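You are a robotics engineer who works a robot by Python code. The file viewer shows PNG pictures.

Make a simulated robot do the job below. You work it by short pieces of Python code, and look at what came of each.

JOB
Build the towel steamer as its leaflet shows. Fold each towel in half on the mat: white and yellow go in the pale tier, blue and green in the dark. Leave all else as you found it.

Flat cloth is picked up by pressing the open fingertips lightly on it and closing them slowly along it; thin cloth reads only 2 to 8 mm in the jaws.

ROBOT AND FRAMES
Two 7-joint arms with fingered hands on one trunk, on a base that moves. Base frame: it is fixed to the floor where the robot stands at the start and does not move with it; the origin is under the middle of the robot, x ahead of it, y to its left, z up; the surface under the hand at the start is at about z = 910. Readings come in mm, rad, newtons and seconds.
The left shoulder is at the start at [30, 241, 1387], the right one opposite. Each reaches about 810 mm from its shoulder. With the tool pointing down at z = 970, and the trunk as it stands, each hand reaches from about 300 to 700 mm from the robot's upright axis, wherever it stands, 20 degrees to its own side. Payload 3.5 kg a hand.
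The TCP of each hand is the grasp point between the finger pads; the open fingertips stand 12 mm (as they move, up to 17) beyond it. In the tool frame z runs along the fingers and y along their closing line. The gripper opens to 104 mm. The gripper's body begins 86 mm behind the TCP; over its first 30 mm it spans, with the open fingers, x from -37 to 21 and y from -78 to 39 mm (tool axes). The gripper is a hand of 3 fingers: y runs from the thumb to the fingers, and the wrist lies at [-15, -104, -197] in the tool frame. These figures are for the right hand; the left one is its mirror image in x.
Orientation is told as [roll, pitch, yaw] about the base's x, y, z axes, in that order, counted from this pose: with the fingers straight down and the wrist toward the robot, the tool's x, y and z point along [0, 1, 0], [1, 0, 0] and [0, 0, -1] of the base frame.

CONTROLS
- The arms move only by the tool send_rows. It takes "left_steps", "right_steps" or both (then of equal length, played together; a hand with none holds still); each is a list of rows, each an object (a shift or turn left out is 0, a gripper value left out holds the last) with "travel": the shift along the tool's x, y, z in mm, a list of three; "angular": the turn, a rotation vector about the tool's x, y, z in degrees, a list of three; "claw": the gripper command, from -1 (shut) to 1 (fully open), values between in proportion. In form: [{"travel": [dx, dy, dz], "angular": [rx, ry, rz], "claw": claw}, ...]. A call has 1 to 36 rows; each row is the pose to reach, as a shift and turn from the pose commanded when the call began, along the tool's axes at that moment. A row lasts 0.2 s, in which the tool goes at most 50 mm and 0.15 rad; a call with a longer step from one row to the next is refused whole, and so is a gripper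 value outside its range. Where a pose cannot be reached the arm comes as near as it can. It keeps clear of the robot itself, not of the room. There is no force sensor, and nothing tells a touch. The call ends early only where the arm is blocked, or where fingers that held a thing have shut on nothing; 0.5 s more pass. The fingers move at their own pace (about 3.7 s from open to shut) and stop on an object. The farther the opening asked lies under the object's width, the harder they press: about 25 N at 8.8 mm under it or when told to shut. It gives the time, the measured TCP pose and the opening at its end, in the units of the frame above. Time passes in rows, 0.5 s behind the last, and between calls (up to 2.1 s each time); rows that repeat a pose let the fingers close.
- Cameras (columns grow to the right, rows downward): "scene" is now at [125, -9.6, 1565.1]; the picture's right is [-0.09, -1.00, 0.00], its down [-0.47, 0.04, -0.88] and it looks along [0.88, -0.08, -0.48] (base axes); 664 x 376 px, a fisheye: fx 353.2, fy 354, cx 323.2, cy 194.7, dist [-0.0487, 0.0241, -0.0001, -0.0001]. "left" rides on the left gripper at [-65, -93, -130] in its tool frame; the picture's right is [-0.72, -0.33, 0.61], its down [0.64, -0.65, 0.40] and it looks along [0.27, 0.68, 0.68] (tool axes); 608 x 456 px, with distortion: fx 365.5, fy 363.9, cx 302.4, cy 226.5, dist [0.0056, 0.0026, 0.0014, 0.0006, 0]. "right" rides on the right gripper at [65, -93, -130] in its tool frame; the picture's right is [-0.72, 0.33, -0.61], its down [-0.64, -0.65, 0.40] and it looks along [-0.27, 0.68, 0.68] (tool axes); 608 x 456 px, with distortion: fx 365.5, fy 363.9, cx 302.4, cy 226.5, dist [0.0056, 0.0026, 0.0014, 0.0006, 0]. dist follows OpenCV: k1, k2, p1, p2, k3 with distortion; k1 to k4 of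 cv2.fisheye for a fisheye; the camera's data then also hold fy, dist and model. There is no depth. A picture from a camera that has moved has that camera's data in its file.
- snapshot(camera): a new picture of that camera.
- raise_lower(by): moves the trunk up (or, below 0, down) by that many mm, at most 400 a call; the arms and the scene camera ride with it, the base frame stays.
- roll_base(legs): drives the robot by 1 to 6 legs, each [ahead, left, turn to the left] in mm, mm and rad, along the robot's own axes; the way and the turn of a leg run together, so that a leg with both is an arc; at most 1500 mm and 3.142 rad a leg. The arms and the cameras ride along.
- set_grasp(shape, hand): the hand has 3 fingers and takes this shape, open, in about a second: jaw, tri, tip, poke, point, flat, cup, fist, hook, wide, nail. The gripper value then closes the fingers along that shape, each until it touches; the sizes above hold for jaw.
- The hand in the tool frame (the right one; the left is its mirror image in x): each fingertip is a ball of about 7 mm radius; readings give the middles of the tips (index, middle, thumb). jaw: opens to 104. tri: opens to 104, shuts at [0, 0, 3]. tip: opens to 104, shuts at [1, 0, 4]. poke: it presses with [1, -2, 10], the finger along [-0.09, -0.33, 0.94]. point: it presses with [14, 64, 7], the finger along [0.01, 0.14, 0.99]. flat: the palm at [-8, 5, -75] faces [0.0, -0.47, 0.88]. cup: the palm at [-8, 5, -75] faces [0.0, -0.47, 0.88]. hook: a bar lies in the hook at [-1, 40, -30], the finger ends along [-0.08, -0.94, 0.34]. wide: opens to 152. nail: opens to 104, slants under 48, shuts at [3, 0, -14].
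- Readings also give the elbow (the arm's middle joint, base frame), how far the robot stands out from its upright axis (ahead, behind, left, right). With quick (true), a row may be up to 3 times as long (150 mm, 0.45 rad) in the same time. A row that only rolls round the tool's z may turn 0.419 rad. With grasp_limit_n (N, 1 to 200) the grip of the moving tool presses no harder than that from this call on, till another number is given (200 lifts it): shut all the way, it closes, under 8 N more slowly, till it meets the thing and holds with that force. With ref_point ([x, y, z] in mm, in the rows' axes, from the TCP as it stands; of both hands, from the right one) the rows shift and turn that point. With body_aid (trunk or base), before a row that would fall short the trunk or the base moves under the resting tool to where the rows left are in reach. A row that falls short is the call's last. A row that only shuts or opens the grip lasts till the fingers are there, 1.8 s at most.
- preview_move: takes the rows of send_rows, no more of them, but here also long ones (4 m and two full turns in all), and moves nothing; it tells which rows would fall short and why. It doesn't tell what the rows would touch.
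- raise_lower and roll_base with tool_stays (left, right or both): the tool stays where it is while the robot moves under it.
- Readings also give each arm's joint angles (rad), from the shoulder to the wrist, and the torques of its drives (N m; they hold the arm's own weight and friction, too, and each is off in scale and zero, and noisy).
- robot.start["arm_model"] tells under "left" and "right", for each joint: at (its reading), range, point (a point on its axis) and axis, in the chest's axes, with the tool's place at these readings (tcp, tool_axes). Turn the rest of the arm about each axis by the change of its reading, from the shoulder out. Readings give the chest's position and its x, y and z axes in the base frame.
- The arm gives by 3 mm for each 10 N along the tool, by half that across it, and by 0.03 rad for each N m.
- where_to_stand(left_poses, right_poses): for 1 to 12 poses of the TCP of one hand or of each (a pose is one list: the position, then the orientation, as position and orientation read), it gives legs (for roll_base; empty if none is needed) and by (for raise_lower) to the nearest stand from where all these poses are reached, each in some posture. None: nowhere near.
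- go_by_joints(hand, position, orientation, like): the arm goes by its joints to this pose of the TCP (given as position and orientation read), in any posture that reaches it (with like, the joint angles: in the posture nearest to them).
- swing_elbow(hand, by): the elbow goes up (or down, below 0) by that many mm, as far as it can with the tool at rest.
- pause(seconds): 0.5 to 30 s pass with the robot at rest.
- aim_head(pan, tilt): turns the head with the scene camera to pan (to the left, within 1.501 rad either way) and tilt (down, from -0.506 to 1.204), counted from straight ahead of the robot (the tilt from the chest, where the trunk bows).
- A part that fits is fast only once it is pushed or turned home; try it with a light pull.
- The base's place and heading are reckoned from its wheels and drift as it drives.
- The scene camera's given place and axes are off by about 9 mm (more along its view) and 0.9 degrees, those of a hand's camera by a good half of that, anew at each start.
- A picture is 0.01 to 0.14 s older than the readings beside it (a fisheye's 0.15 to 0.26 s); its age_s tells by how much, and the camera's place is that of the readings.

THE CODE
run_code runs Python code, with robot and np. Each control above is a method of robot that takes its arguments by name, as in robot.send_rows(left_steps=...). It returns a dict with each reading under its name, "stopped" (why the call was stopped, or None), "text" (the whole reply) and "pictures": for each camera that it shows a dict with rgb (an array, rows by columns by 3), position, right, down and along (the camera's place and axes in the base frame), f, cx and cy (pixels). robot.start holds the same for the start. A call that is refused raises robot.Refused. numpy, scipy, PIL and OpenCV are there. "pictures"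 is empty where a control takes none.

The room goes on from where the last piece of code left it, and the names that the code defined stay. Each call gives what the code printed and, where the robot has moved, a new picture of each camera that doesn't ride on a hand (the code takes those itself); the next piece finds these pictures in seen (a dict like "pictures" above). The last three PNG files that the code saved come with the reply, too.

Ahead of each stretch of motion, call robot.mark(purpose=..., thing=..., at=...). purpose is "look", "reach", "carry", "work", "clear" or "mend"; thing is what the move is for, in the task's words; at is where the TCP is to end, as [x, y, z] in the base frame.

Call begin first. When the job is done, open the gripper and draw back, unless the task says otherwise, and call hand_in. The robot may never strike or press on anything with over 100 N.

Request:
begin()

```text
The code runs in /workdir/runs/start0.
time: 0.0
left_position: [554.0, -11.7, 1158.1]
left_orientation: [-0.002, 0.0, 0.0]
left_opening: 103.7
left_shape: jaw
left_fingertips: [[-6.5, 57.9, 3.0], [11.2, 59.2, 4.0], [0.5, -59.6, 2.5]]
left_joint angles: [1.159, 0.051, -1.042, 1.389, 0.442, -1.602, 0.997]
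left_joint torques: [16.23, -2.22, 5.05, 2.16, -0.55, 0.41, 0.01]
left_elbow: [310.0, 231.0, 1271.0]
right_position: [377.7, -423.4, 1213.0]
right_orientation: [0.0, 0.0, 0.0]
right_opening: 103.7
right_shape: jaw
right_fingertips: [[6.2, 58.0, 3.4], [-11.2, 59.4, 4.0], [-0.1, -58.4, 2.2]]
right_joint angles: [0.03, 2.325, -0.454, 2.203, 1.457, -0.265, 0.806]
right_joint torques: [4.55, 7.87, 3.22, -1.61, -0.14, 0.4, 0.02]
right_elbow: [56.0, -469.0, 1584.0]
trunk travel left (down, up): [-481.0, 273.0]
robot x, y, heading: [0.5, -2.1, -0.004]
stands out: [630.0, 240.0, 310.0, 540.0]
chest position: [10.1, 0.1, 1387.3]
chest axes: [[0.9996, 0.0001, -0.0281], [-0.0001, 1.0, 0.0], [0.0281, 0.0, 0.9996]]
head pan, tilt: [-0.094, 0.496]
at 0 s; pictures: scene
```

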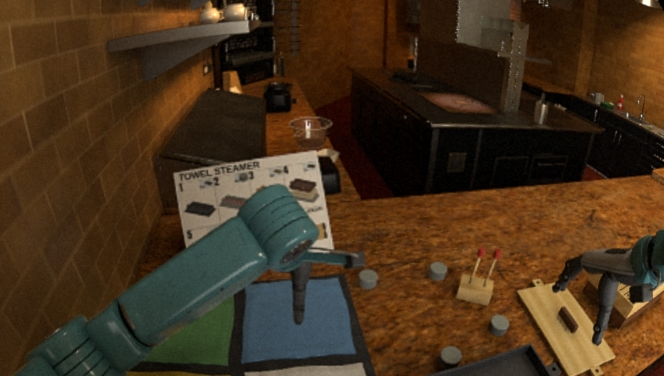

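```python
from PIL import Image
import cv2, json
print(robot.start.keys())
for k,v in robot.start.items():
    if k not in('pictures','text'): print(k, v)
def save(p,name,scale=1):
    im=Image.fromarray(p['rgb'])
    if scale!=1: im=im.resize((int(im.width*scale),int(im.height*scale)),Image.LANCZOS)
    im.save(name)
P={}
for c in ['scene','left','right']:
    r=robot.snapshot(camera=c)
    p=r['pictures'][c]; P[c]=p
    print(c,{k:v for k,v in p.items() if k!='rgb'})
    save(p,c+'.png',2)
```

```text
dict_keys(['stopped', 'text', 'time', 'left_position', 'left_orientation', 'left_opening', 'left_shape', 'left_fingertips', 'left_joint angles', 'left_joint torques', 'left_elbow', 'right_position', 'right_orientation', 'right_opening', 'right_shape', 'right_fingertips', 'right_joint angles', 'right_joint torques', 'right_elbow', 'trunk travel left (down, up)', 'robot x, y, heading', 'stands out', 'chest position', 'chest axes', 'head pan, tilt', 'pictures', 'arm_model'])
stopped None
time 0.0
left_position [554.0, -11.7, 1158.1]
left_orientation [-0.002, 0.0, 0.0]
left_opening 103.7
left_shape jaw
left_fingertips [[-6.5, 57.9, 3.0], [11.2, 59.2, 4.0], [0.5, -59.6, 2.5]]
left_joint angles [1.159, 0.051, -1.042, 1.389, 0.442, -1.602, 0.997]
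left_joint torques [16.23, -2.22, 5.05, 2.16, -0.55, 0.41, 0.01]
left_elbow [310.0, 231.0, 1271.0]
right_position [377.7, -423.4, 1213.0]
right_orientation [0.0, 0.0, 0.0]
right_opening 103.7
right_shape jaw
right_fingertips [[6.2, 58.0, 3.4], [-11.2, 59.4, 4.0], [-0.1, -58.4, 2.2]]
right_joint angles [0.03, 2.325, -0.454, 2.203, 1.457, -0.265, 0.806]
right_joint torques [4.55, 7.87, 3.22, -1.61, -0.14, 0.4, 0.02]
right_elbow [56.0, -469.0, 1584.0]
trunk travel left (down, up) [-481.0, 273.0]
robot x, y, heading [0.5, -2.1, -0.004]
stands out [630.0, 240.0, 310.0, 540.0]
chest position [10.1, 0.1, 1387.3]
chest axes [[0.9996, 0.0001, -0.0281], [-0.0001, 1.0, 0.0], [0.0281, 0.0, 0.9996]]
head pan, tilt [-0.094, 0.496]
arm_model {'left': {'at': [1.15942, 0.05131, -1.04231, 1.38893, 0.4407, -1.60274, 0.99588], 'range': [[-1.15192, 2.96706], [-0.40143, 2.56563], [-2.56563, 2.56563], [0.03491, 2.51327], [-2.86234, 2.86234], [-2.00713, 2.00713], [-3.00197, 3.00197]], 'point': [[20.0, 173.5, 0.0], [20.0, 240.5, 0.0], [102.8, 245.1, -36.1], [303.0, 231.2, -107.7], [363.6, 162.4, -88.8], [440.1, 3.6, -19.7], [474.4, 3.5, -62.7]], 'axis': [[0.0, -1.0, 0.0], [0.3999, 0.0, 0.9166], [-0.9153, -0.0513, 0.3994], [-0.3216, -0.5036, -0.8018], [-0.4038, 0.8389, -0.3649], [-0.6562, -0.5436, -0.5233], [-0.6242, 0.0013, 0.7813]], 'slides': [False, False, False, False, False, False, False], 'tcp': [550.0, -11.8, -213.9], 'tool_axes': [[0.001, 1.0, -0.001], [0.9996, -0.0009, 0.0283], [0.0283, -0.001, -0.9996]]}, 'right': {'at': [0.02897, 2.32425, -0.45379, 2.20278, 1.45822, -0.26477, 0.80704], 'range': [[-1.15192, 2.96706], [-0.40143, 2.56563], [-2.56563, 2.56563], [0.03491, 2.51327], [-2.86234, 2.86234], [-2.00713, 2.00713], [-3.00197, 3.00197]], 'point': [[20.0, -173.5, 0.0], [20.0, -240.5,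 0.0], [18.2, -306.5, 61.9], [40.1, -469.1, 197.8], [121.3, -474.3, 151.6], [262.2, -438.6, 30.3], [296.5, -438.6, -12.7]], 'axis': [[0.0, -1.0, 0.0], [-0.9996, 0.0, -0.029], [-0.0198, -0.7294, 0.6838], [0.4192, 0.6149, 0.668], [0.7441, 0.1889, -0.6408], [0.564, -0.6917, 0.4511], [0.6245, -0.0001, -0.781]], 'slides': [False, False, False, False, False, False, False], 'tcp': [372.3, -423.5, -163.9], 'tool_axes': [[0.0002, 1.0, 0.0], [0.9996, -0.0002, 0.0287], [0.0287, 0.0, -0.9996]]}}
scene {'position': array([ 125. ,   -9.6, 1565.1]), 'right': array([-0.0937, -0.9956,  0.    ]), 'down': array([-0.4739,  0.0446, -0.8795]), 'along': array([ 0.8756, -0.0824, -0.476 ]), 'f': 353.2, 'cx': 323.2, 'cy': 194.7, 'fy': 354.0, 'dist': array([-0.0487,  0.0241, -0.0001, -0.0001]), 'model': 'fisheye', 'age_s': 0.218}
left {'position': array([ 459.5,  -76.2, 1289.1]), 'right': array([-0.326 , -0.7205, -0.6121]), 'down': array([-0.6528,  0.6398, -0.4055]), 'along': array([ 0.6838,  0.2674, -0.6789]), 'f': 365.5, 'cx': 302.4, 'cy': 226.5, 'fy': 363.9, 'dist': array([0.0056, 0.0026, 0.0014, 0.0006, 0.    ]), 'model': 'radial', 'age_s': 0.03}
right {'position': array([ 283.6, -358.8, 1342.8]), 'right': array([ 0.3268, -0.7183,  0.6142]), 'down': array([-0.6519, -0.6418, -0.4039]), 'along': array([ 0.6844, -0.2684, -0.6779]), 'f': 365.5, 'cx': 302.4, 'cy': 226.5, 'fy': 363.9, 'dist': array([0.0056, 0.0026, 0.0014, 0.0006, 0.    ]), 'model': 'radial', 'age_s': 0.036}
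at 0 s; pictures: scene.png, left.png, right.png
```

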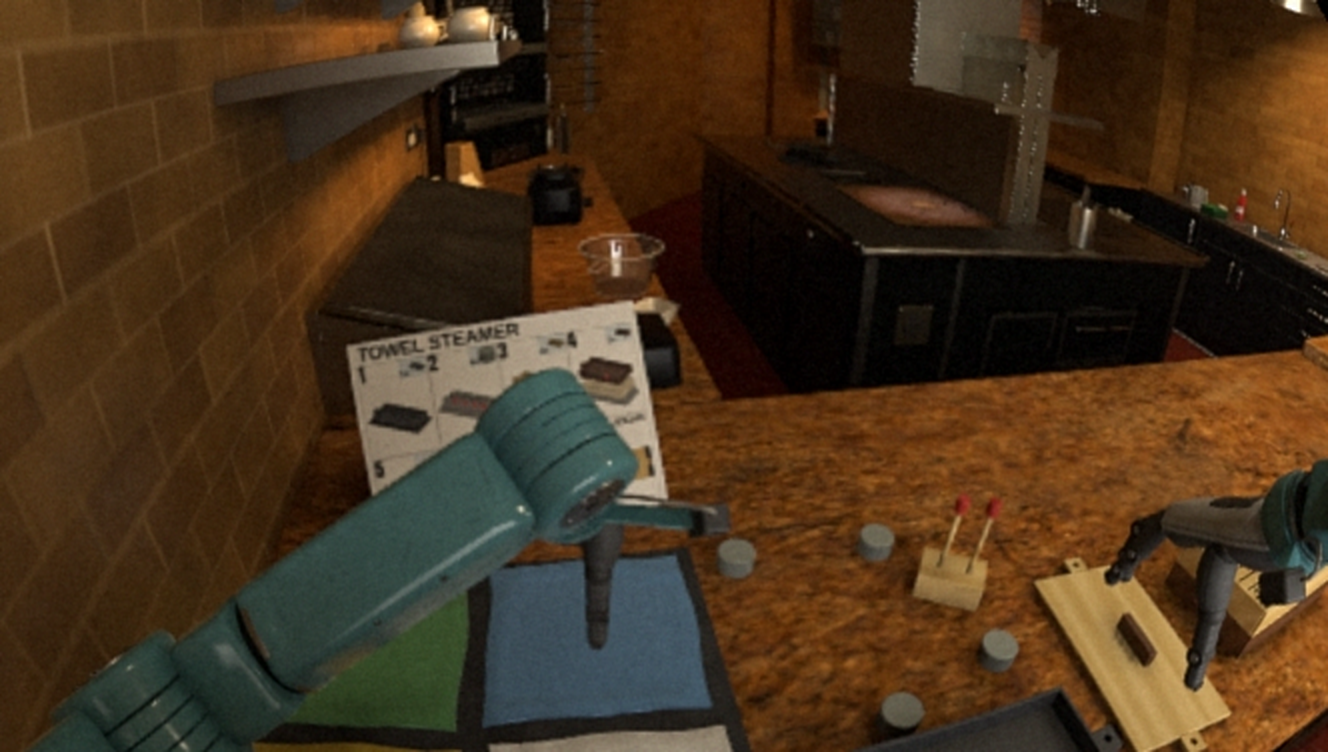

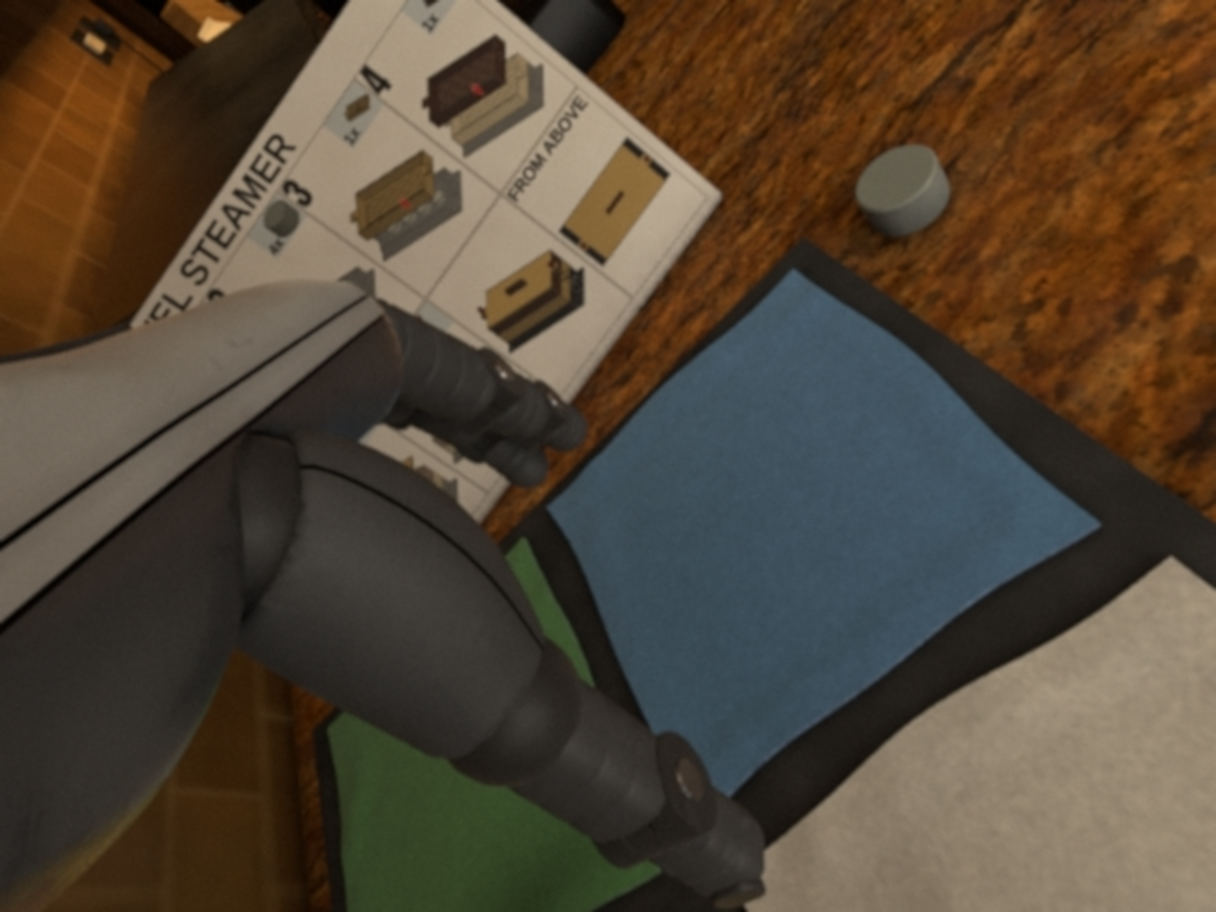

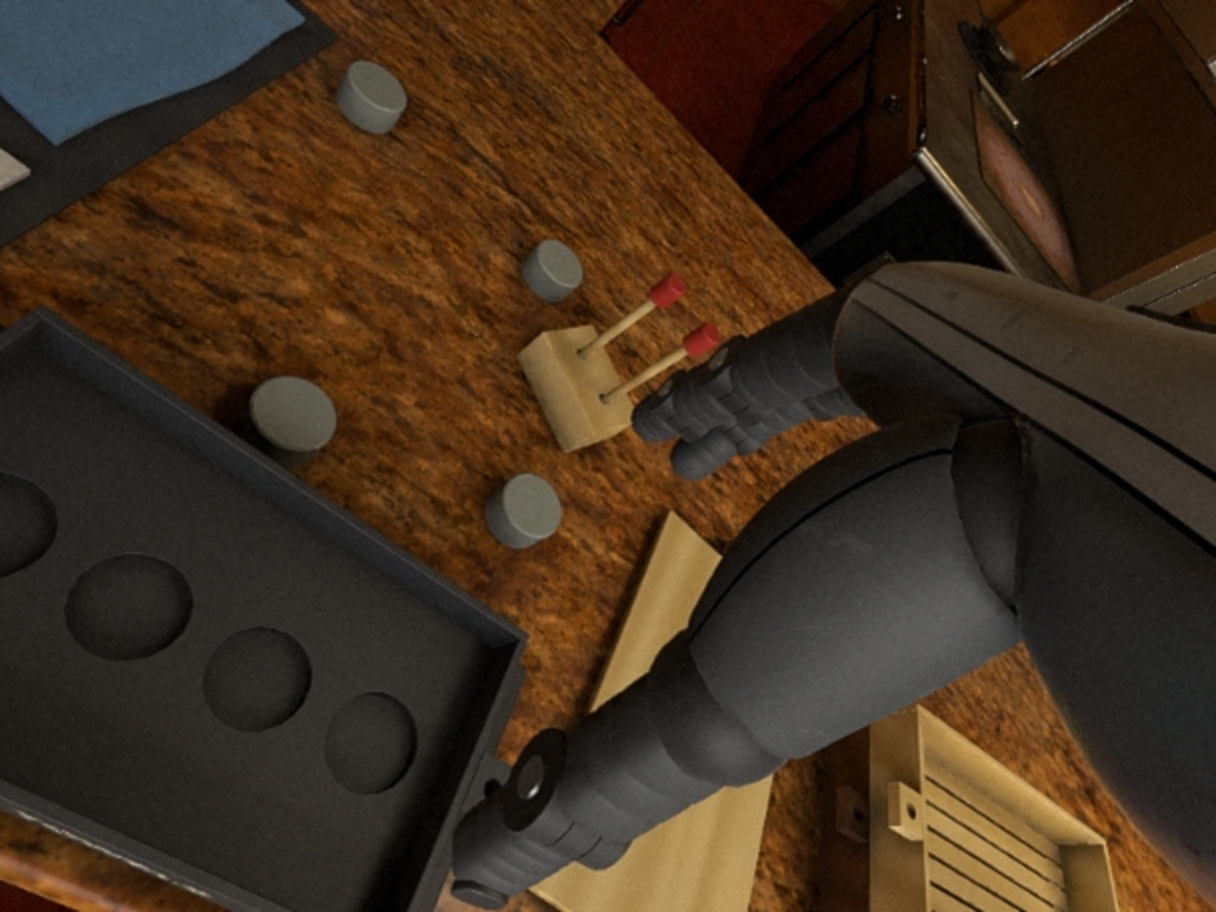

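```python
robot.mark(purpose="look", thing="steamer parts and towels", at=[377.7,-423.4,1213.0])
r=robot.aim_head(pan=-0.5,tilt=0.95)
print(r['text'])
p=robot.snapshot(camera='scene')['pictures']['scene']; P['s1']=p
save(p,'s1.png',2)
```

```text
time: 1.3
left_position: [554.0, -11.7, 1158.1]
left_orientation: [-0.002, 0.0, -0.002]
left_opening: 103.7
left_shape: jaw
left_fingertips: [[-6.5, 57.9, 3.0], [11.2, 59.2, 4.0], [0.5, -59.6, 2.5]]
left_joint angles: [1.159, 0.051, -1.042, 1.389, 0.442, -1.602, 0.997]
left_joint torques: [16.34, -1.73, 5.49, 2.27, -0.51, 0.39, -0.07]
left_elbow: [310.0, 231.0, 1271.0]
right_position: [377.7, -423.4, 1213.0]
right_orientation: [0.0, 0.0, 0.0]
right_opening: 103.7
right_shape: jaw
right_fingertips: [[6.2, 58.0, 3.4], [-11.2, 59.4, 4.0], [-0.1, -58.4, 2.2]]
right_joint angles: [0.03, 2.325, -0.454, 2.203, 1.457, -0.265, 0.806]
right_joint torques: [4.6, 7.99, 3.32, -1.39, -0.14, 0.36, 0.0]
right_elbow: [56.0, -469.0, 1584.0]
trunk travel left (down, up): [-481.0, 273.0]
robot x, y, heading: [0.5, -2.1, -0.004]
stands out: [630.0, 240.0, 310.0, 540.0]
chest position: [10.1, 0.0, 1387.3]
chest axes: [[0.9996, 0.0001, -0.0281], [-0.0001, 1.0, 0.0], [0.0281, 0.0, 0.9996]]
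head pan, tilt: [-0.499, 0.948]
at 1 s; pictures: scene, s1.png
```

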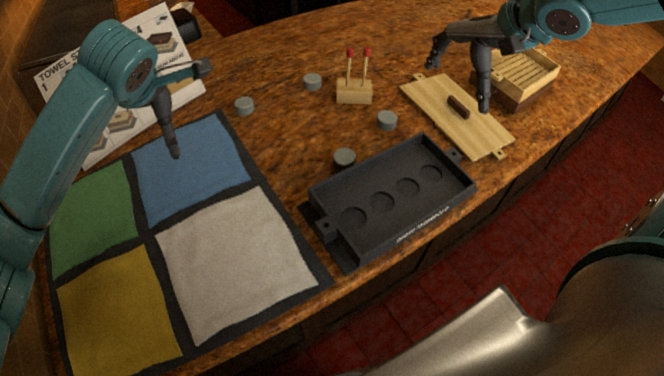

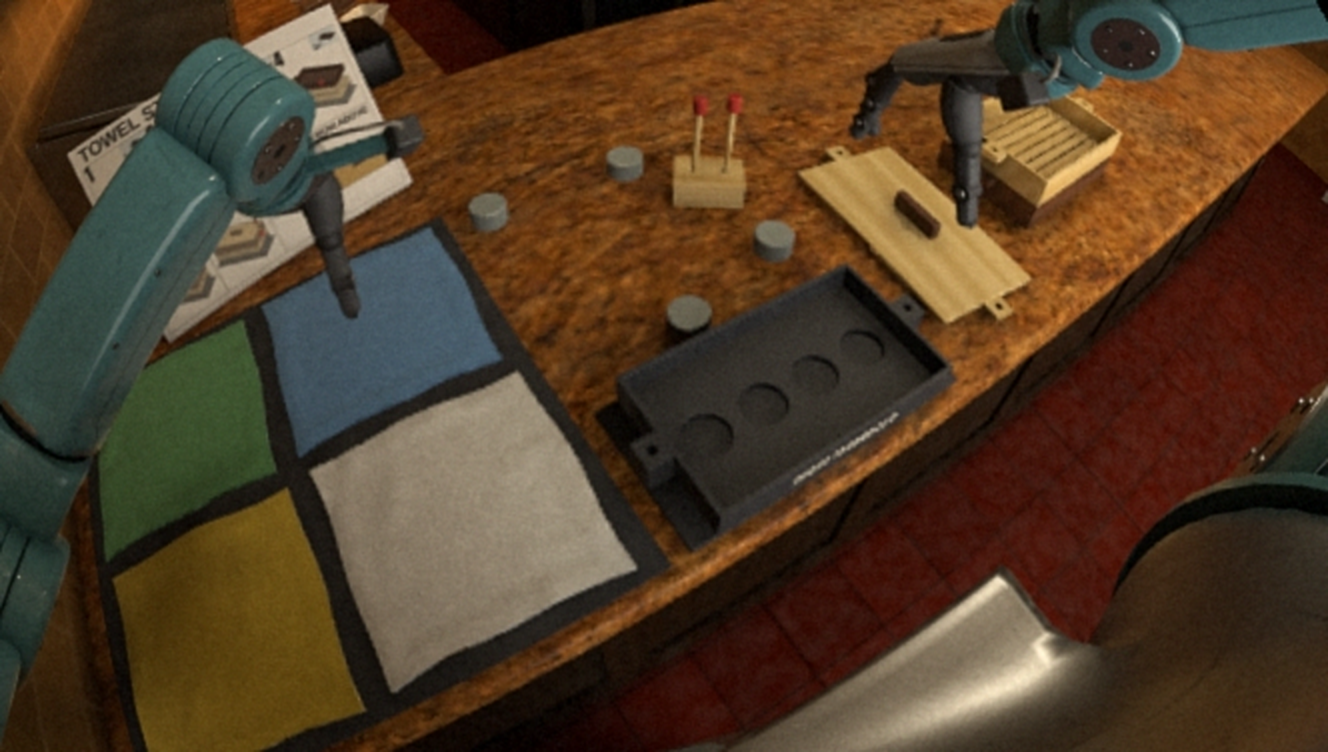

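```python
from scipy.spatial.transform import Rotation as Rot
from PIL import ImageDraw
def K_(p): return np.array([[p['f'],0,p['cx']],[0,p['fy'],p['cy']],[0,0,1.]])
def Rc(p):
    R=np.array([p['right'],p['down'],p['along']],float)
    u,s,vt=np.linalg.svd(R); return u@vt
def ray(p,u,v):
    pt=np.array([[[u,v]]],float)
    if p['model']=='fisheye': x=cv2.fisheye.undistortPoints(pt,K_(p),np.array(p['dist'],float))[0,0]
    else: x=cv2.undistortPoints(pt,K_(p),np.array(p['dist'],float))[0,0]
    d=Rc(p).T@np.array([x[0],x[1],1.]); return d/np.linalg.norm(d)
def hit(p,u,v,z):
    d=ray(p,u,v); o=np.array(p['position'],float); return o+d*(z-o[2])/d[2]
def proj(p,X):
    X=np.atleast_2d(np.array(X,float)); c=(X-np.array(p['position']))@Rc(p).T
    k=p['dist']
    if p['model']=='fisheye':
        rr=np.hypot(c[:,0],c[:,1]); th=np.arctan2(rr,c[:,2])
        td=th*(1+k[0]*th**2+k[1]*th**4+k[2]*th**6+k[3]*th**8)
        x=c[:,0]/np.maximum(rr,1e-9)*td; y=c[:,1]/np.maximum(rr,1e-9)*td
    else:
        zz=np.maximum(c[:,2],1e-3); a=c[:,0]/zz; b=c[:,1]/zz; r2=a*a+b*b
        f=1+k[0]*r2+k[1]*r2**2+k[4]*r2**3
        x=a*f+2*k[2]*a*b+k[3]*(r2+2*a*a); y=b*f+k[2]*(r2+2*b*b)+2*k[3]*a*b
    return np.stack([p['f']*x+p['cx'],p['fy']*y+p['cy']],1)
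def tri(obs):
    A=np.zeros((3,3)); b=np.zeros(3); L=[]
    for p,u,v in obs:
        d=ray(p,u,v); M=np.eye(3)-np.outer(d,d); A+=M; b+=M@np.array(p['position']); L.append((M,np.array(p['position'])))
    X=np.linalg.solve(A,b); return X,[round(float(np.linalg.norm(M@(X-o))),1) for M,o in L]
def ortho(p,xr,yr,z,s=1.0,grid=50,name=None):
    # top view: up = +x, left = +y
    xs=np.arange(xr[1],xr[0],-1/s); ys=np.arange(yr[1],yr[0],-1/s)
    Y,X=np.meshgrid(ys,xs); pts=np.stack([X.ravel(),Y.ravel(),np.full(X.size,z)],1)
    uv=proj(p,pts).astype(np.float32).reshape(X.shape+(2,))
    im=cv2.remap(p['rgb'],uv[...,0],uv[...,1],cv2.INTER_CUBIC)
    I=Image.fromarray(im)
    if grid:
        d=ImageDraw.Draw(I,'RGBA')
        for x in range(int(np.ceil(xr[0]/grid))*grid,int(xr[1])+1,grid):
            d.line([(0,(xr[1]-x)*s),(I.width,(xr[1]-x)*s)],fill=(255,255,255,60)); d.text((2,(xr[1]-x)*s),str(x),fill=(0,255,255,255))
        for y in range(int(np.ceil(yr[0]/grid))*grid,int(yr[1])+1,grid):
            d.line([((yr[1]-y)*s,0),((yr[1]-y)*s,I.height)],fill=(255,255,255,60)); d.text(((yr[1]-y)*s+2,2),str(y),fill=(0,255,255,255))
    if name: I.save(name)
    return I
def crop(p,box,s,name,gamma=1.0,ticks=True):
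    a=p['rgb'][box[1]:box[3],box[0]:box[2]]
    if gamma!=1: a=(255*(a/255.)**gamma).astype(np.uint8)
    I=Image.fromarray(a).resize((int(a.shape[1]*s),int(a.shape[0]*s)),Image.BICUBIC)
    if ticks:
        d=ImageDraw.Draw(I,'RGBA'); st=20 if s<6 else 10
        for u in range(-(-box[0]//st)*st,box[2],st):
            x=(u-box[0]+.5)*s; d.line([(x,0),(x,8)],fill=(0,255,255,255)); d.text((x+2,8),str(u),fill=(0,255,255,255))
        for v in range(-(-box[1]//st)*st,box[3],st):
            y=(v-box[1]+.5)*s; d.line([(0,y),(8,y)],fill=(0,255,255,255)); d.text((10,y-5),str(v),fill=(0,255,255,255))
    if name: I.save(name)
    return I
ortho(P['s1'],(200,950),(-900,450),910,1.0,name='o1.png')
# leaflet corners
for nm,o in dict(TR=[(P['scene'],316.5,150.5),(P['s1'],165,2)],BR=[(P['left'],360,98),(P['s1'],206,91)],TL=[(P['scene'],174,173),(P['s1'],34,76)]).items():
    print(nm,tri(o))
print(tri([(P['right'],166,19),(P['s1'],220,109),(P['left'],402,119)]))
print(tri([(P['right'],186,45),(P['s1'],244,103),(P['left'],450,87)]))
# upright the left picture
Image.fromarray(P['left']['rgb']).resize((1824,1368),Image.BICUBIC).rotate(-55,center=(700,350),resample=Image.BICUBIC).crop((200,0,1300,800)).save('lf.png')
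```

```text
TR (array([1049.96029445,  -78.41208876, 1204.67361228]), [0.8, 0.8])
BR (array([ 870.11784543, -111.56430353,  987.89608879]), [1.1, 1.1])
TL (array([ 942.393159  ,  304.19633193, 1205.99418515]), [2.1, 2.1])
(array([ 853.19486769, -135.02602309,  927.46313228]), [2.2, 1.5, 0.7])
(array([ 813.00581437, -194.68921672,  949.12217985]), [0.6, 1.2, 0.6])
at 1 s; pictures: o1.png, lf.png
```

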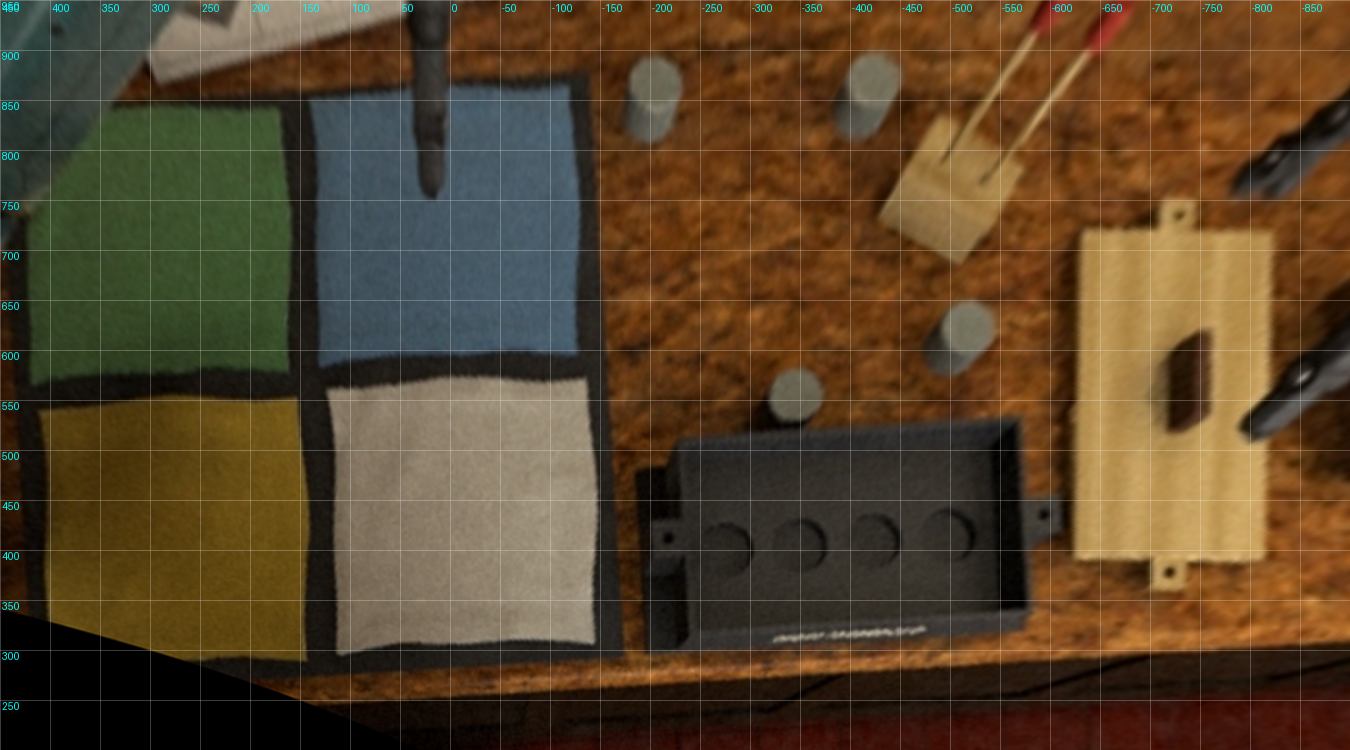

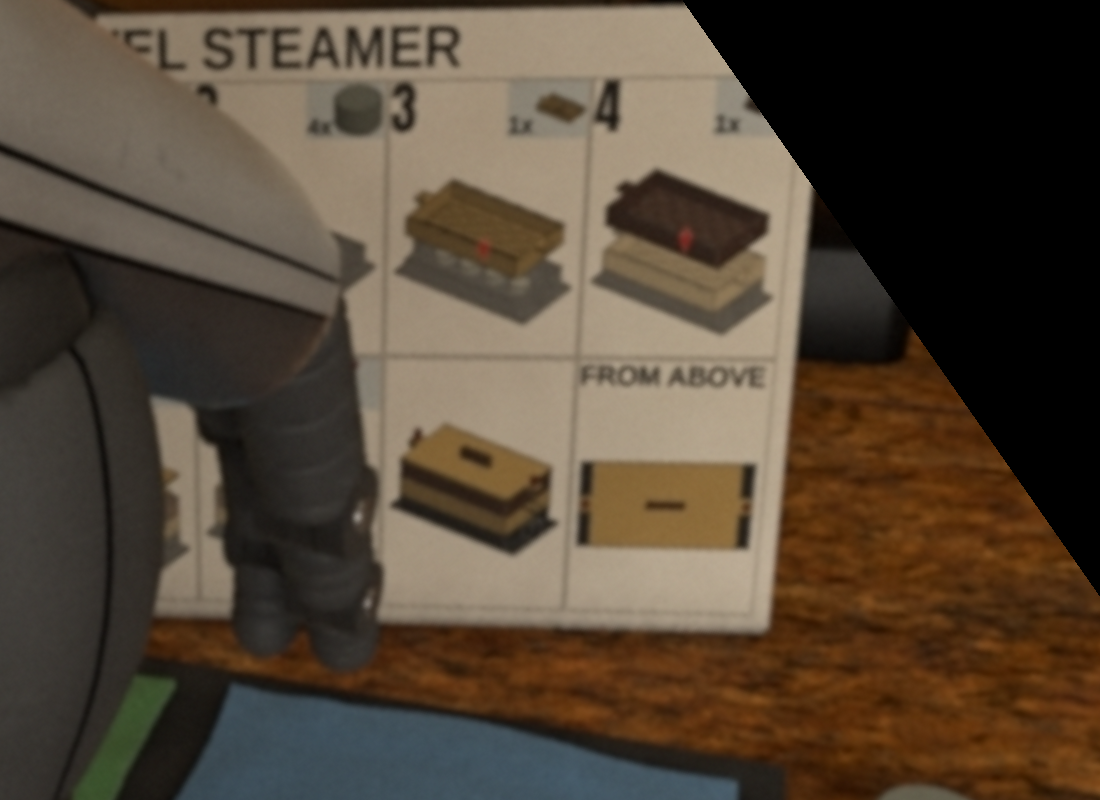

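```python
print(hit(P['scene'],160,216,912),hit(P['scene'],138,277,912),hit(P['left'],146,345,912),hit(P['left'],150,450,912),hit(P['s1'],36,255,912))
R0=np.array([[0,1,0],[1,0,0],[0,0,-1.]]).T
def RfromO(o): return Rot.from_euler('xyz',o).as_matrix()@R0
def OfromR(R): return Rot.from_matrix(R@R0.T).as_euler('xyz')
def Rdeg(r=0,p=0,y=0): return RfromO(np.radians([r,p,y]))
last=dict(robot.start)
cmd={}
claw={'left':1.0,'right':1.0}
def sync(r,hands=('left','right')):
    for h in hands: cmd[h]=(np.array(r[h+'_position'],float),RfromO(r[h+'_orientation']))
sync(robot.start)
def brief(r,hands=('left','right')):
    print('t',r['time'],'stopped:',r['stopped'])
    for h in hands:
        print(' ',h,r[h+'_position'],np.round(np.degrees(r[h+'_orientation']),1),'open',r[h+'_opening'],'elbow',r[h+'_elbow'],'q',r[h+'_joint angles'])
    ex=[l for l in r['text'].split('\n') if not any(l.startswith(k) for k in ('time','left_','right_','trunk travel','robot x','stands out','chest','head pan'))]
    if ex: print('  ',ex)
def plan(start,wps,v=40,w=0.11,ease=True,n=None,blend=0):
    """start=(p,R,claw); wps list of (p,R,claw) -> list of poses, eased at both ends"""
    K=[start]
    for q in wps:
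        K.append((K[-1][0] if q[0] is None else np.array(q[0],float),K[-1][1] if q[1] is None else q[1],K[-1][2] if len(q)<3 or q[2] is None else q[2]))
    L=[max(np.linalg.norm(b[0]-a[0])/v,Rot.from_matrix(a[1].T@b[1]).magnitude()/w,1e-3) for a,b in zip(K,K[1:])]
    S=np.concatenate([[0],np.cumsum(L)]); T=S[-1]
    ta=min(2.0,T) if ease else 0
    N=n or max(1,int(np.ceil(T+ta)))
    tt=np.linspace(0,T+ta,N+1)[1:]
    def sfun(t):
        if ta==0: return t
        if t<ta: return t*t/(2*ta)
        if t>T: return T-(T+ta-t)**2/(2*ta)
        return t-ta/2
    def at(s):
        s=min(max(s,0),T); i=min(np.searchsorted(S,s,side='right')-1,len(L)-1); f=(s-S[i])/L[i]; a,b=K[i],K[i+1]
        return (a[0]+(b[0]-a[0])*f, a[1]@Rot.from_rotvec(Rot.from_matrix(a[1].T@b[1]).as_rotvec()*f).as_matrix(), a[2]+(b[2]-a[2])*f)
    out=[]
    for t in tt:
        s=sfun(t); q=at(s); b=min(blend,s,T-s)
        if b>0:
            pp=np.mean([at(s+d)[0] for d in np.linspace(-b,b,9)],0); q=(pp,q[1],q[2])
        out.append(q)
    return out
def rows_of(h,poses):
    p0,Rr=cmd[h]
    return [dict(travel=[float(x) for x in Rr.T@(p-p0)],angular=[float(x) for x in np.degrees(Rot.from_matrix(Rr.T@R).as_rotvec())],claw=float(np.clip(c,-1,1))) for p,R,c in poses]
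def cur(h): return (cmd[h][0],cmd[h][1],claw[h])
def play(left=None,right=None,show=True,**kw):
    global last
    D={h:list(q) for h,q in (('left',left),('right',right)) if q}
    N=max(len(q) for q in D.values())
    for h in D: D[h]+=[D[h][-1]]*(N-len(D[h]))
    nch=-(-N//36); sz=-(-N//nch)
    for i in range(0,N,sz):
        r=robot.send_rows(**{h+'_steps':rows_of(h,q[i:i+sz]) for h,q in D.items()},**kw); last=r
        for h,q in D.items():
            e=q[i:i+sz][-1]; cmd[h]=(e[0],e[1]); claw[h]=e[2]
        if r['stopped']:
            sync(r,D.keys()); print('STOPPED',r['text']); break
    if show: brief(r,D.keys())
    return r
def prev(left=None,right=None):
    D={h:list(q) for h,q in (('left',left),('right',right)) if q}
    N=max(len(q) for q in D.values())
    for h in D: D[h]+=[D[h][-1]]*(N-len(D[h]))
    idx=np.unique(np.round(np.linspace(0,N-1,min(N,36))).astype(int))
    r=robot.preview_move(**{h+'_steps':rows_of(h,[q[i] for i in idx]) for h,q in D.items()})
    print('PREVIEW',r['text']); return r
def snap(c,key=None):
    p=robot.snapshot(camera=c)['pictures'][c]
    if key: P[key]=p
    return p
q=plan(cur('left'),[([530,200,1190],Rdeg(0,-10,0))])
r=prev(left=q); print(r.keys())
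```

```text
[1216.14149413  507.53354745  912.        ] [865.72741241 475.6927127  912.        ] [879.25815807 461.41079355 912.        ] [695.48131734 460.64757152 912.        ] [659.65518477 470.70798545 912.        ]
PREVIEW every row is in reach
left fingertips at the last pose, as now bent (base frame): [[588.0, 194.0, 1197.0], [589.0, 211.0, 1196.0], [472.0, 200.0, 1178.0]]
dict_keys(['stopped', 'text', 'every row is in reach', 'left fingertips at the last pose, as now bent (base frame)', 'pictures'])
at 1 s; pictures: scene
```

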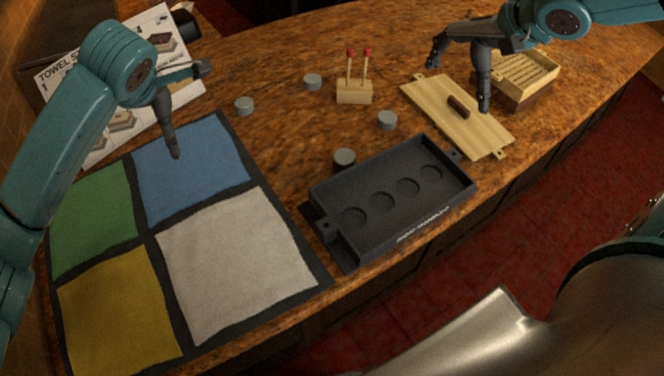

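```python
tgt=[530,120,1170]
q=plan(cur('left'),[(tgt,Rdeg(0,-8,28))])
robot.mark(purpose="look", thing="leaflet", at=tgt)
r=play(left=q)
p=snap('left','l2'); save(p,'l2.png',2)
```

```text
t 3.1 stopped: None
  left [530.1, 120.2, 1169.9] [-0.1 -8.  28.1] open 103.7 elbow [295.0, 311.0, 1258.0] q [1.098, 0.319, -1.065, 1.758, 0.286, -1.939, 1.393]
   ["left joints allow a turn about the tool's z of: [3.142, -1.745]"]
at 3 s; pictures: scene, l2.png
```

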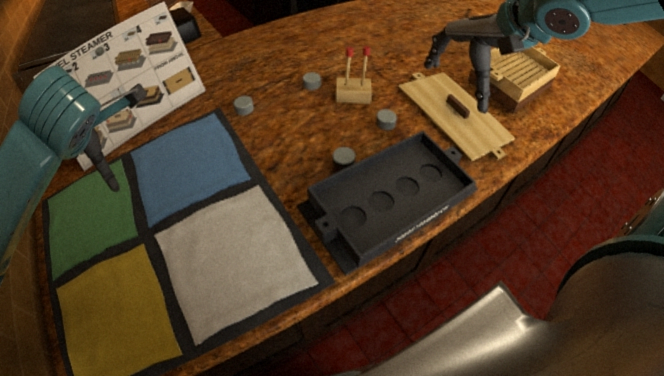

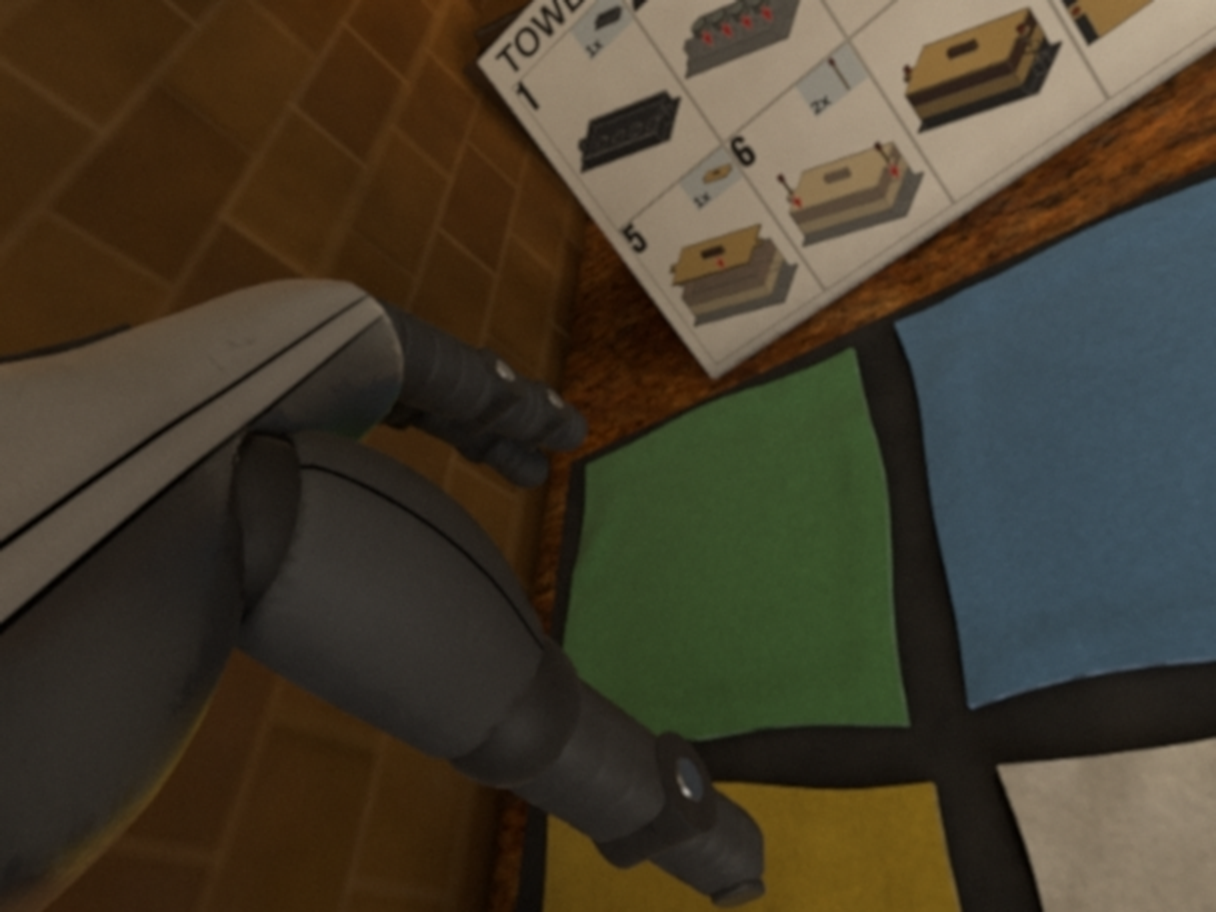

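```python
def snapavg(c,key=None,n=5):
    ps=[snap(c) for i in range(n)]
    p=dict(ps[-1]); p['rgb']=np.mean([x['rgb'].astype(float) for x in ps],0).round().astype(np.uint8)
    if key: P[key]=p
    return p
p=snapavg('left','l2'); s=snapavg('scene','s2')
I=Image.fromarray(p['rgb']).resize((608*4,456*4),Image.BICUBIC).rotate(-35,center=(1600,300),resample=Image.BICUBIC,translate=(0,300)).crop((1000,0,2400,1000)); I.save('a.png')
crop(s,(20,0,220,180),6,'b.png')
print(tri([(P['l2'],357,189),(P['s2'],84,170)]))
print(tri([(P['l2'],447,161),(P['left'],274,254),(P['s2'],131,153)]))
print(tri([(P['l2'],485,354),(P['s2'],150,228)]))
print(tri([(P['left'],551,262),(P['right'],28,72),(P['s2'],251,179)]))
print(tri([(P['left'],586,278),(P['right'],15,86),(P['s2'],259,186)]))
```

```text
(array([855.02954264, 285.57896995, 918.59336052]), [4.3, 4.3])
(array([832.66542755, 134.59992   , 918.9383888 ]), [0.8, 3.4, 2.9])
(array([575.91295022, 124.7015051 , 918.8370258 ]), [1.6, 1.6])
(array([ 588.34177708, -126.2443171 ,  925.01422643]), [1.0, 3.9, 3.9])
(array([ 562.11174684, -134.79505054,  924.88718611]), [1.3, 3.8, 4.1])
at 3 s; pictures: a.png, b.png
```

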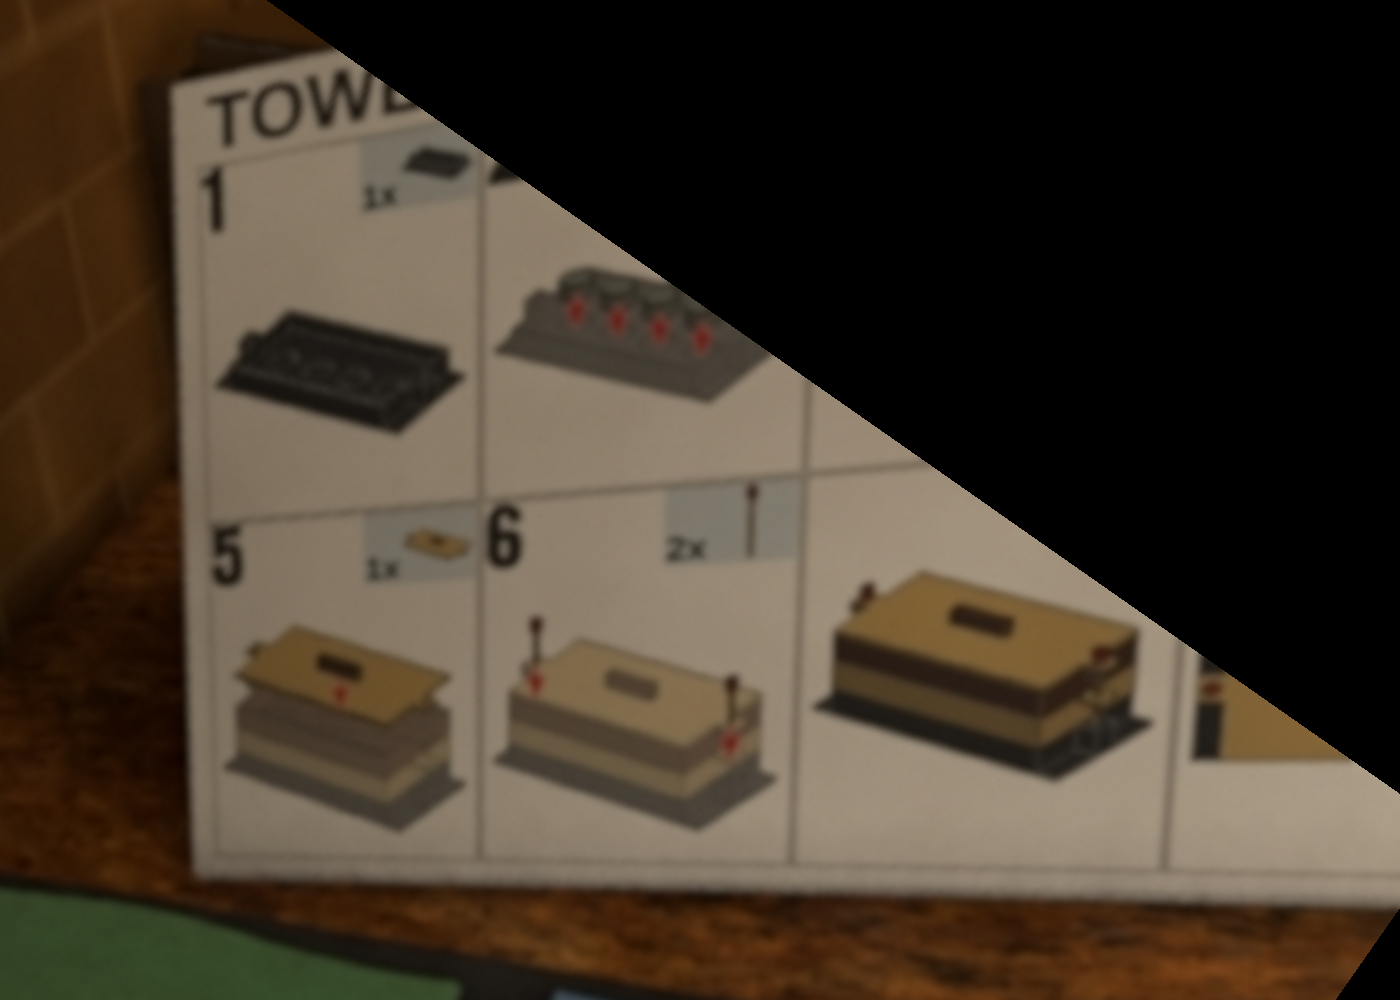

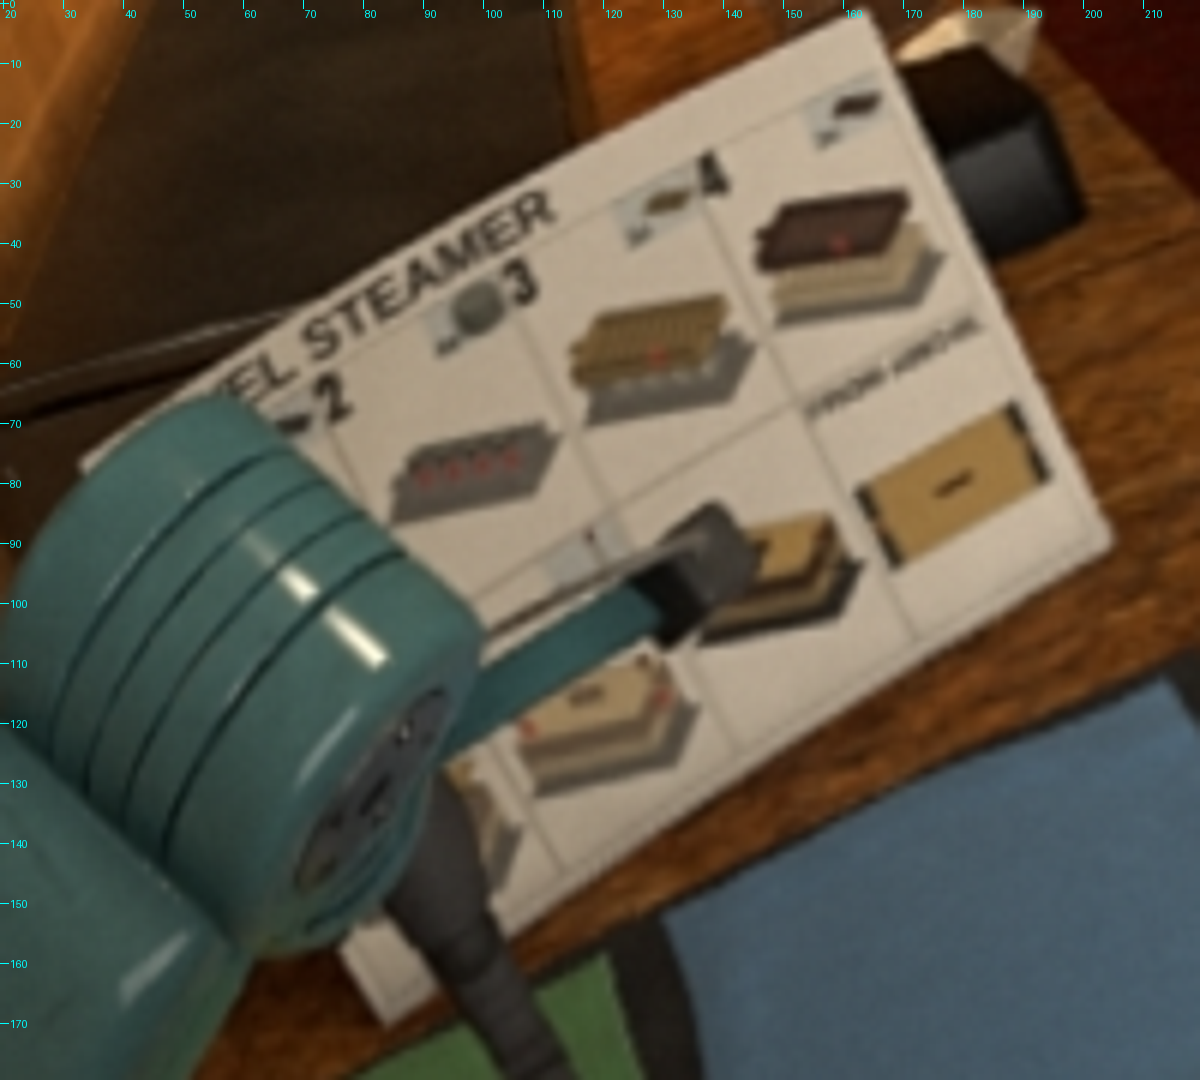

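```python
from scipy.optimize import least_squares
snapavg('right','r1')
for k,c in dict(scene='scene',s1='scene',s2='scene',left='left',l2='left',right='right',r1='right').items(): P[k]['cam']=c
_snap0=snap
def snap(c,key=None):
    p=robot.snapshot(camera=c)['pictures'][c]; p['cam']=c
    p['tool']={h:(np.array(last[h+'_position'],float),RfromO(last[h+'_orientation'])) for h in ('left','right')}
    p['base']=np.array(last['robot x, y, heading'],float)
    if key: P[key]=p
    return p
CAL={c:np.zeros(6) for c in ('scene','left','right')}
def C(p,cal=None):
    if isinstance(p,str): p=P[p]
    x=(cal or CAL)[p['cam']]; R=Rc(p); q=dict(p)
    q['position']=np.array(p['position'])+R.T@x[:3]
    R2=Rot.from_rotvec(np.radians(x[3:])).as_matrix()@R
    q['right'],q['down'],q['along']=R2
    return q
def rays(p,uv):
    pt=np.array(uv,float).reshape(-1,1,2)
    if p['model']=='fisheye': x=cv2.fisheye.undistortPoints(pt,K_(p),np.array(p['dist'],float))[:,0]
    else: x=cv2.undistortPoints(pt,K_(p),np.array(p['dist'],float))[:,0]
    d=np.c_[x,np.ones(len(x))]@Rc(p); return d/np.linalg.norm(d,axis=1)[:,None]
def hits(p,uv,z):
    d=rays(p,uv); o=np.array(p['position'],float); return o+d*((z-o[2])/d[:,2])[:,None]
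def ortho_arr(p,xr,yr,z,s):
    xs=np.arange(xr[1],xr[0],-1/s); ys=np.arange(yr[1],yr[0],-1/s)
    Y,X=np.meshgrid(ys,xs); pts=np.stack([X.ravel(),Y.ravel(),np.full(X.size,z)],1)
    uv=proj(p,pts).astype(np.float32).reshape(X.shape+(2,))
    front=(((pts-p['position'])@Rc(p)[2])>30).reshape(X.shape)
    im=cv2.remap(p['rgb'],uv[...,0],uv[...,1],cv2.INTER_CUBIC); im[~front]=0
    return im
def counter_mask(im):
    f=cv2.GaussianBlur(im.astype(np.float32),(0,0),1.5); r,g,b=f[...,0],f[...,1],f[...,2]
    return (r>35)&(g/(r+1)<0.66)&(g/(r+1)>0.33)&(b/(r+1)<0.36)
def match(a,b,z,xr=(300,1150),yr=(-1300,440),s=0.5,h=15,sr=14,thr=0.7,maxd=950):
    pa,pb=C(a),C(b); A=ortho_arr(pa,xr,yr,z,s); B=ortho_arr(pb,xr,yr,z,s)
    ma,mb=counter_mask(A),counter_mask(B)
    def hp(I):
        g=np.log(I[...,0].astype(np.float32)+I[...,1]+10); return cv2.GaussianBlur(g,(0,0),1.2)-cv2.GaussianBlur(g,(0,0),7)
    A,B=hp(A),hp(B); out=[]
    for i in range(h+sr,A.shape[0]-h-sr,h):
        for j in range(h+sr,A.shape[1]-h-sr,h):
            if ma[i-h-3:i+h+4,j-h-3:j+h+4].mean()<0.985 or mb[i-h:i+h+1,j-h:j+h+1].mean()<0.97: continue
            X=np.array([xr[1]-i/s,yr[1]-j/s,z])
            if max(np.linalg.norm(X-q['position'])*(0.8 if q['cam']=='scene' else 1) for q in (pa,pb))>maxd: continue
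            m=cv2.matchTemplate(B[i-h-sr:i+h+sr+1,j-h-sr:j+h+sr+1],A[i-h:i+h+1,j-h:j+h+1],cv2.TM_CCOEFF_NORMED)
            u,v=np.unravel_index(m.argmax(),m.shape)
            if m[u,v]<thr or min(u,v)==0 or max(u,v)==2*sr: continue
            du=0.5*(m[u-1,v]-m[u+1,v])/(m[u-1,v]-2*m[u,v]+m[u+1,v]); dv=0.5*(m[u,v-1]-m[u,v+1])/(m[u,v-1]-2*m[u,v]+m[u,v+1])
            X2=X-np.array([u+du-sr,v+dv-sr,0])/s
            out.append(np.r_[proj(pa,X)[0],proj(pb,X2)[0]])
    return np.array(out).reshape(-1,4)
M={}
for a,b in [('r1','s2'),('r1','scene'),('left','s2'),('left','scene'),('left','r1'),('s2','scene'),('l2','left'),('l2','s2')]:
    M[a,b]=match(a,b,915); print(a,b,len(M[a,b]))
ZT=912.
PTS=[]  # known 3D points: (key, X, uv, sigma)
def calib(zprior=(911,4)):
    global ZT
    names=['scene','left','right']
    def res(x,rep=False):
        cal={n:x[6*i:6*i+6] for i,n in enumerate(names)}; z=x[18]; R=[]
        for (a,b),m in M.items():
            if len(m)==0: continue
            pa,pb=C(a,cal),C(b,cal)
            Xa=hits(pa,m[:,:2],z); Xb=hits(pb,m[:,2:],z); Xm=(Xa+Xb)/2
            e=np.r_[(proj(pa,Xm)-m[:,:2]).ravel(),(proj(pb,Xm)-m[:,2:]).ravel()]
            if rep: print(a,b,len(m),'med px',np.round(np.median(abs(e)),2))
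            R.append(e/0.4*min(1,np.sqrt(25/len(m))))
        for k,X,uv,sg in PTS:
            e=proj(C(k,cal),X)[0]-uv
            if rep: print(k,np.round(e,1))
            R.append(e/sg)
        for n in names:
            sp,sa=(6,0.6) if n=='scene' else (3.3,0.33)
            R.append(cal[n]/np.array([sp]*3+[sa]*3))
        R.append([(z-zprior[0])/zprior[1]])
        return np.concatenate(R)
    x0=np.r_[np.concatenate([CAL[n] for n in names]),ZT]
    o=least_squares(res,x0,loss='soft_l1',f_scale=1.5)
    for i,n in enumerate(names): CAL[n]=o.x[6*i:6*i+6]
    ZT=o.x[18]; res(o.x,True)
    sd=np.sqrt(np.diag(np.linalg.inv(o.jac.T@o.jac)))
    print({n:np.round(CAL[n],2) for n in names},ZT,'sd',np.round(sd,2))
calib()
def mark_pts(p,X,box,s,name,gamma=0.7,rad=None):
    I=crop(p,box,s,None,gamma); d=ImageDraw.Draw(I)
    for x,(u,v) in zip(np.atleast_2d(X),proj(p,X)):
        a,b=(u-box[0]+.5)*s,(v-box[1]+.5)*s
        rr=3 if rad is None else rad*p['f']/np.linalg.norm(x-p['position'])*s
        d.ellipse([a-rr,b-rr,a+rr,b+rr],outline=(255,0,255))
    if name: I.save(name)
    return I
def tips(h,r=None):
    r=r or last; return np.array(r[h+'_position'])+np.array(r[h+'_fingertips'])@RfromO(r[h+'_orientation']).T
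mark_pts(C('r1'),tips('right'),(200,170,400,456),4,'a.png',rad=7)
mark_pts(C('l2'),tips('left'),(220,170,420,456),4,'b.png',rad=7)
mark_pts(C('s2'),np.r_[tips('left'),tips('right')],(400,20,580,130),7,'c.png',rad=7)
```

```text
r1 s2 111
r1 scene 99
left s2 35
left scene 23
left r1 28
s2 scene 133
l2 left 0
l2 s2 0
r1 s2 111 med px 0.04
r1 scene 99 med px 0.04
left s2 35 med px 0.04
left scene 23 med px 0.05
left r1 28 med px 0.06
s2 scene 133 med px 0.04
{'scene': array([ 8.43, -2.85, 16.86,  0.18,  0.56,  0.43]), 'left': array([ 1.74, -0.98, -1.68,  0.22,  0.2 , -0.09]), 'right': array([-3.66,  0.51,  0.12,  0.41, -0.51,  0.85])} 909.9366440410087 sd [2.25 1.93 1.17 0.14 0.11 0.08 2.02 2.42 2.44 0.13 0.18 0.2  2.98 2.3
 1.95 0.12 0.16 0.11 2.81]
at 3 s; pictures: a.png, b.png, c.png
```

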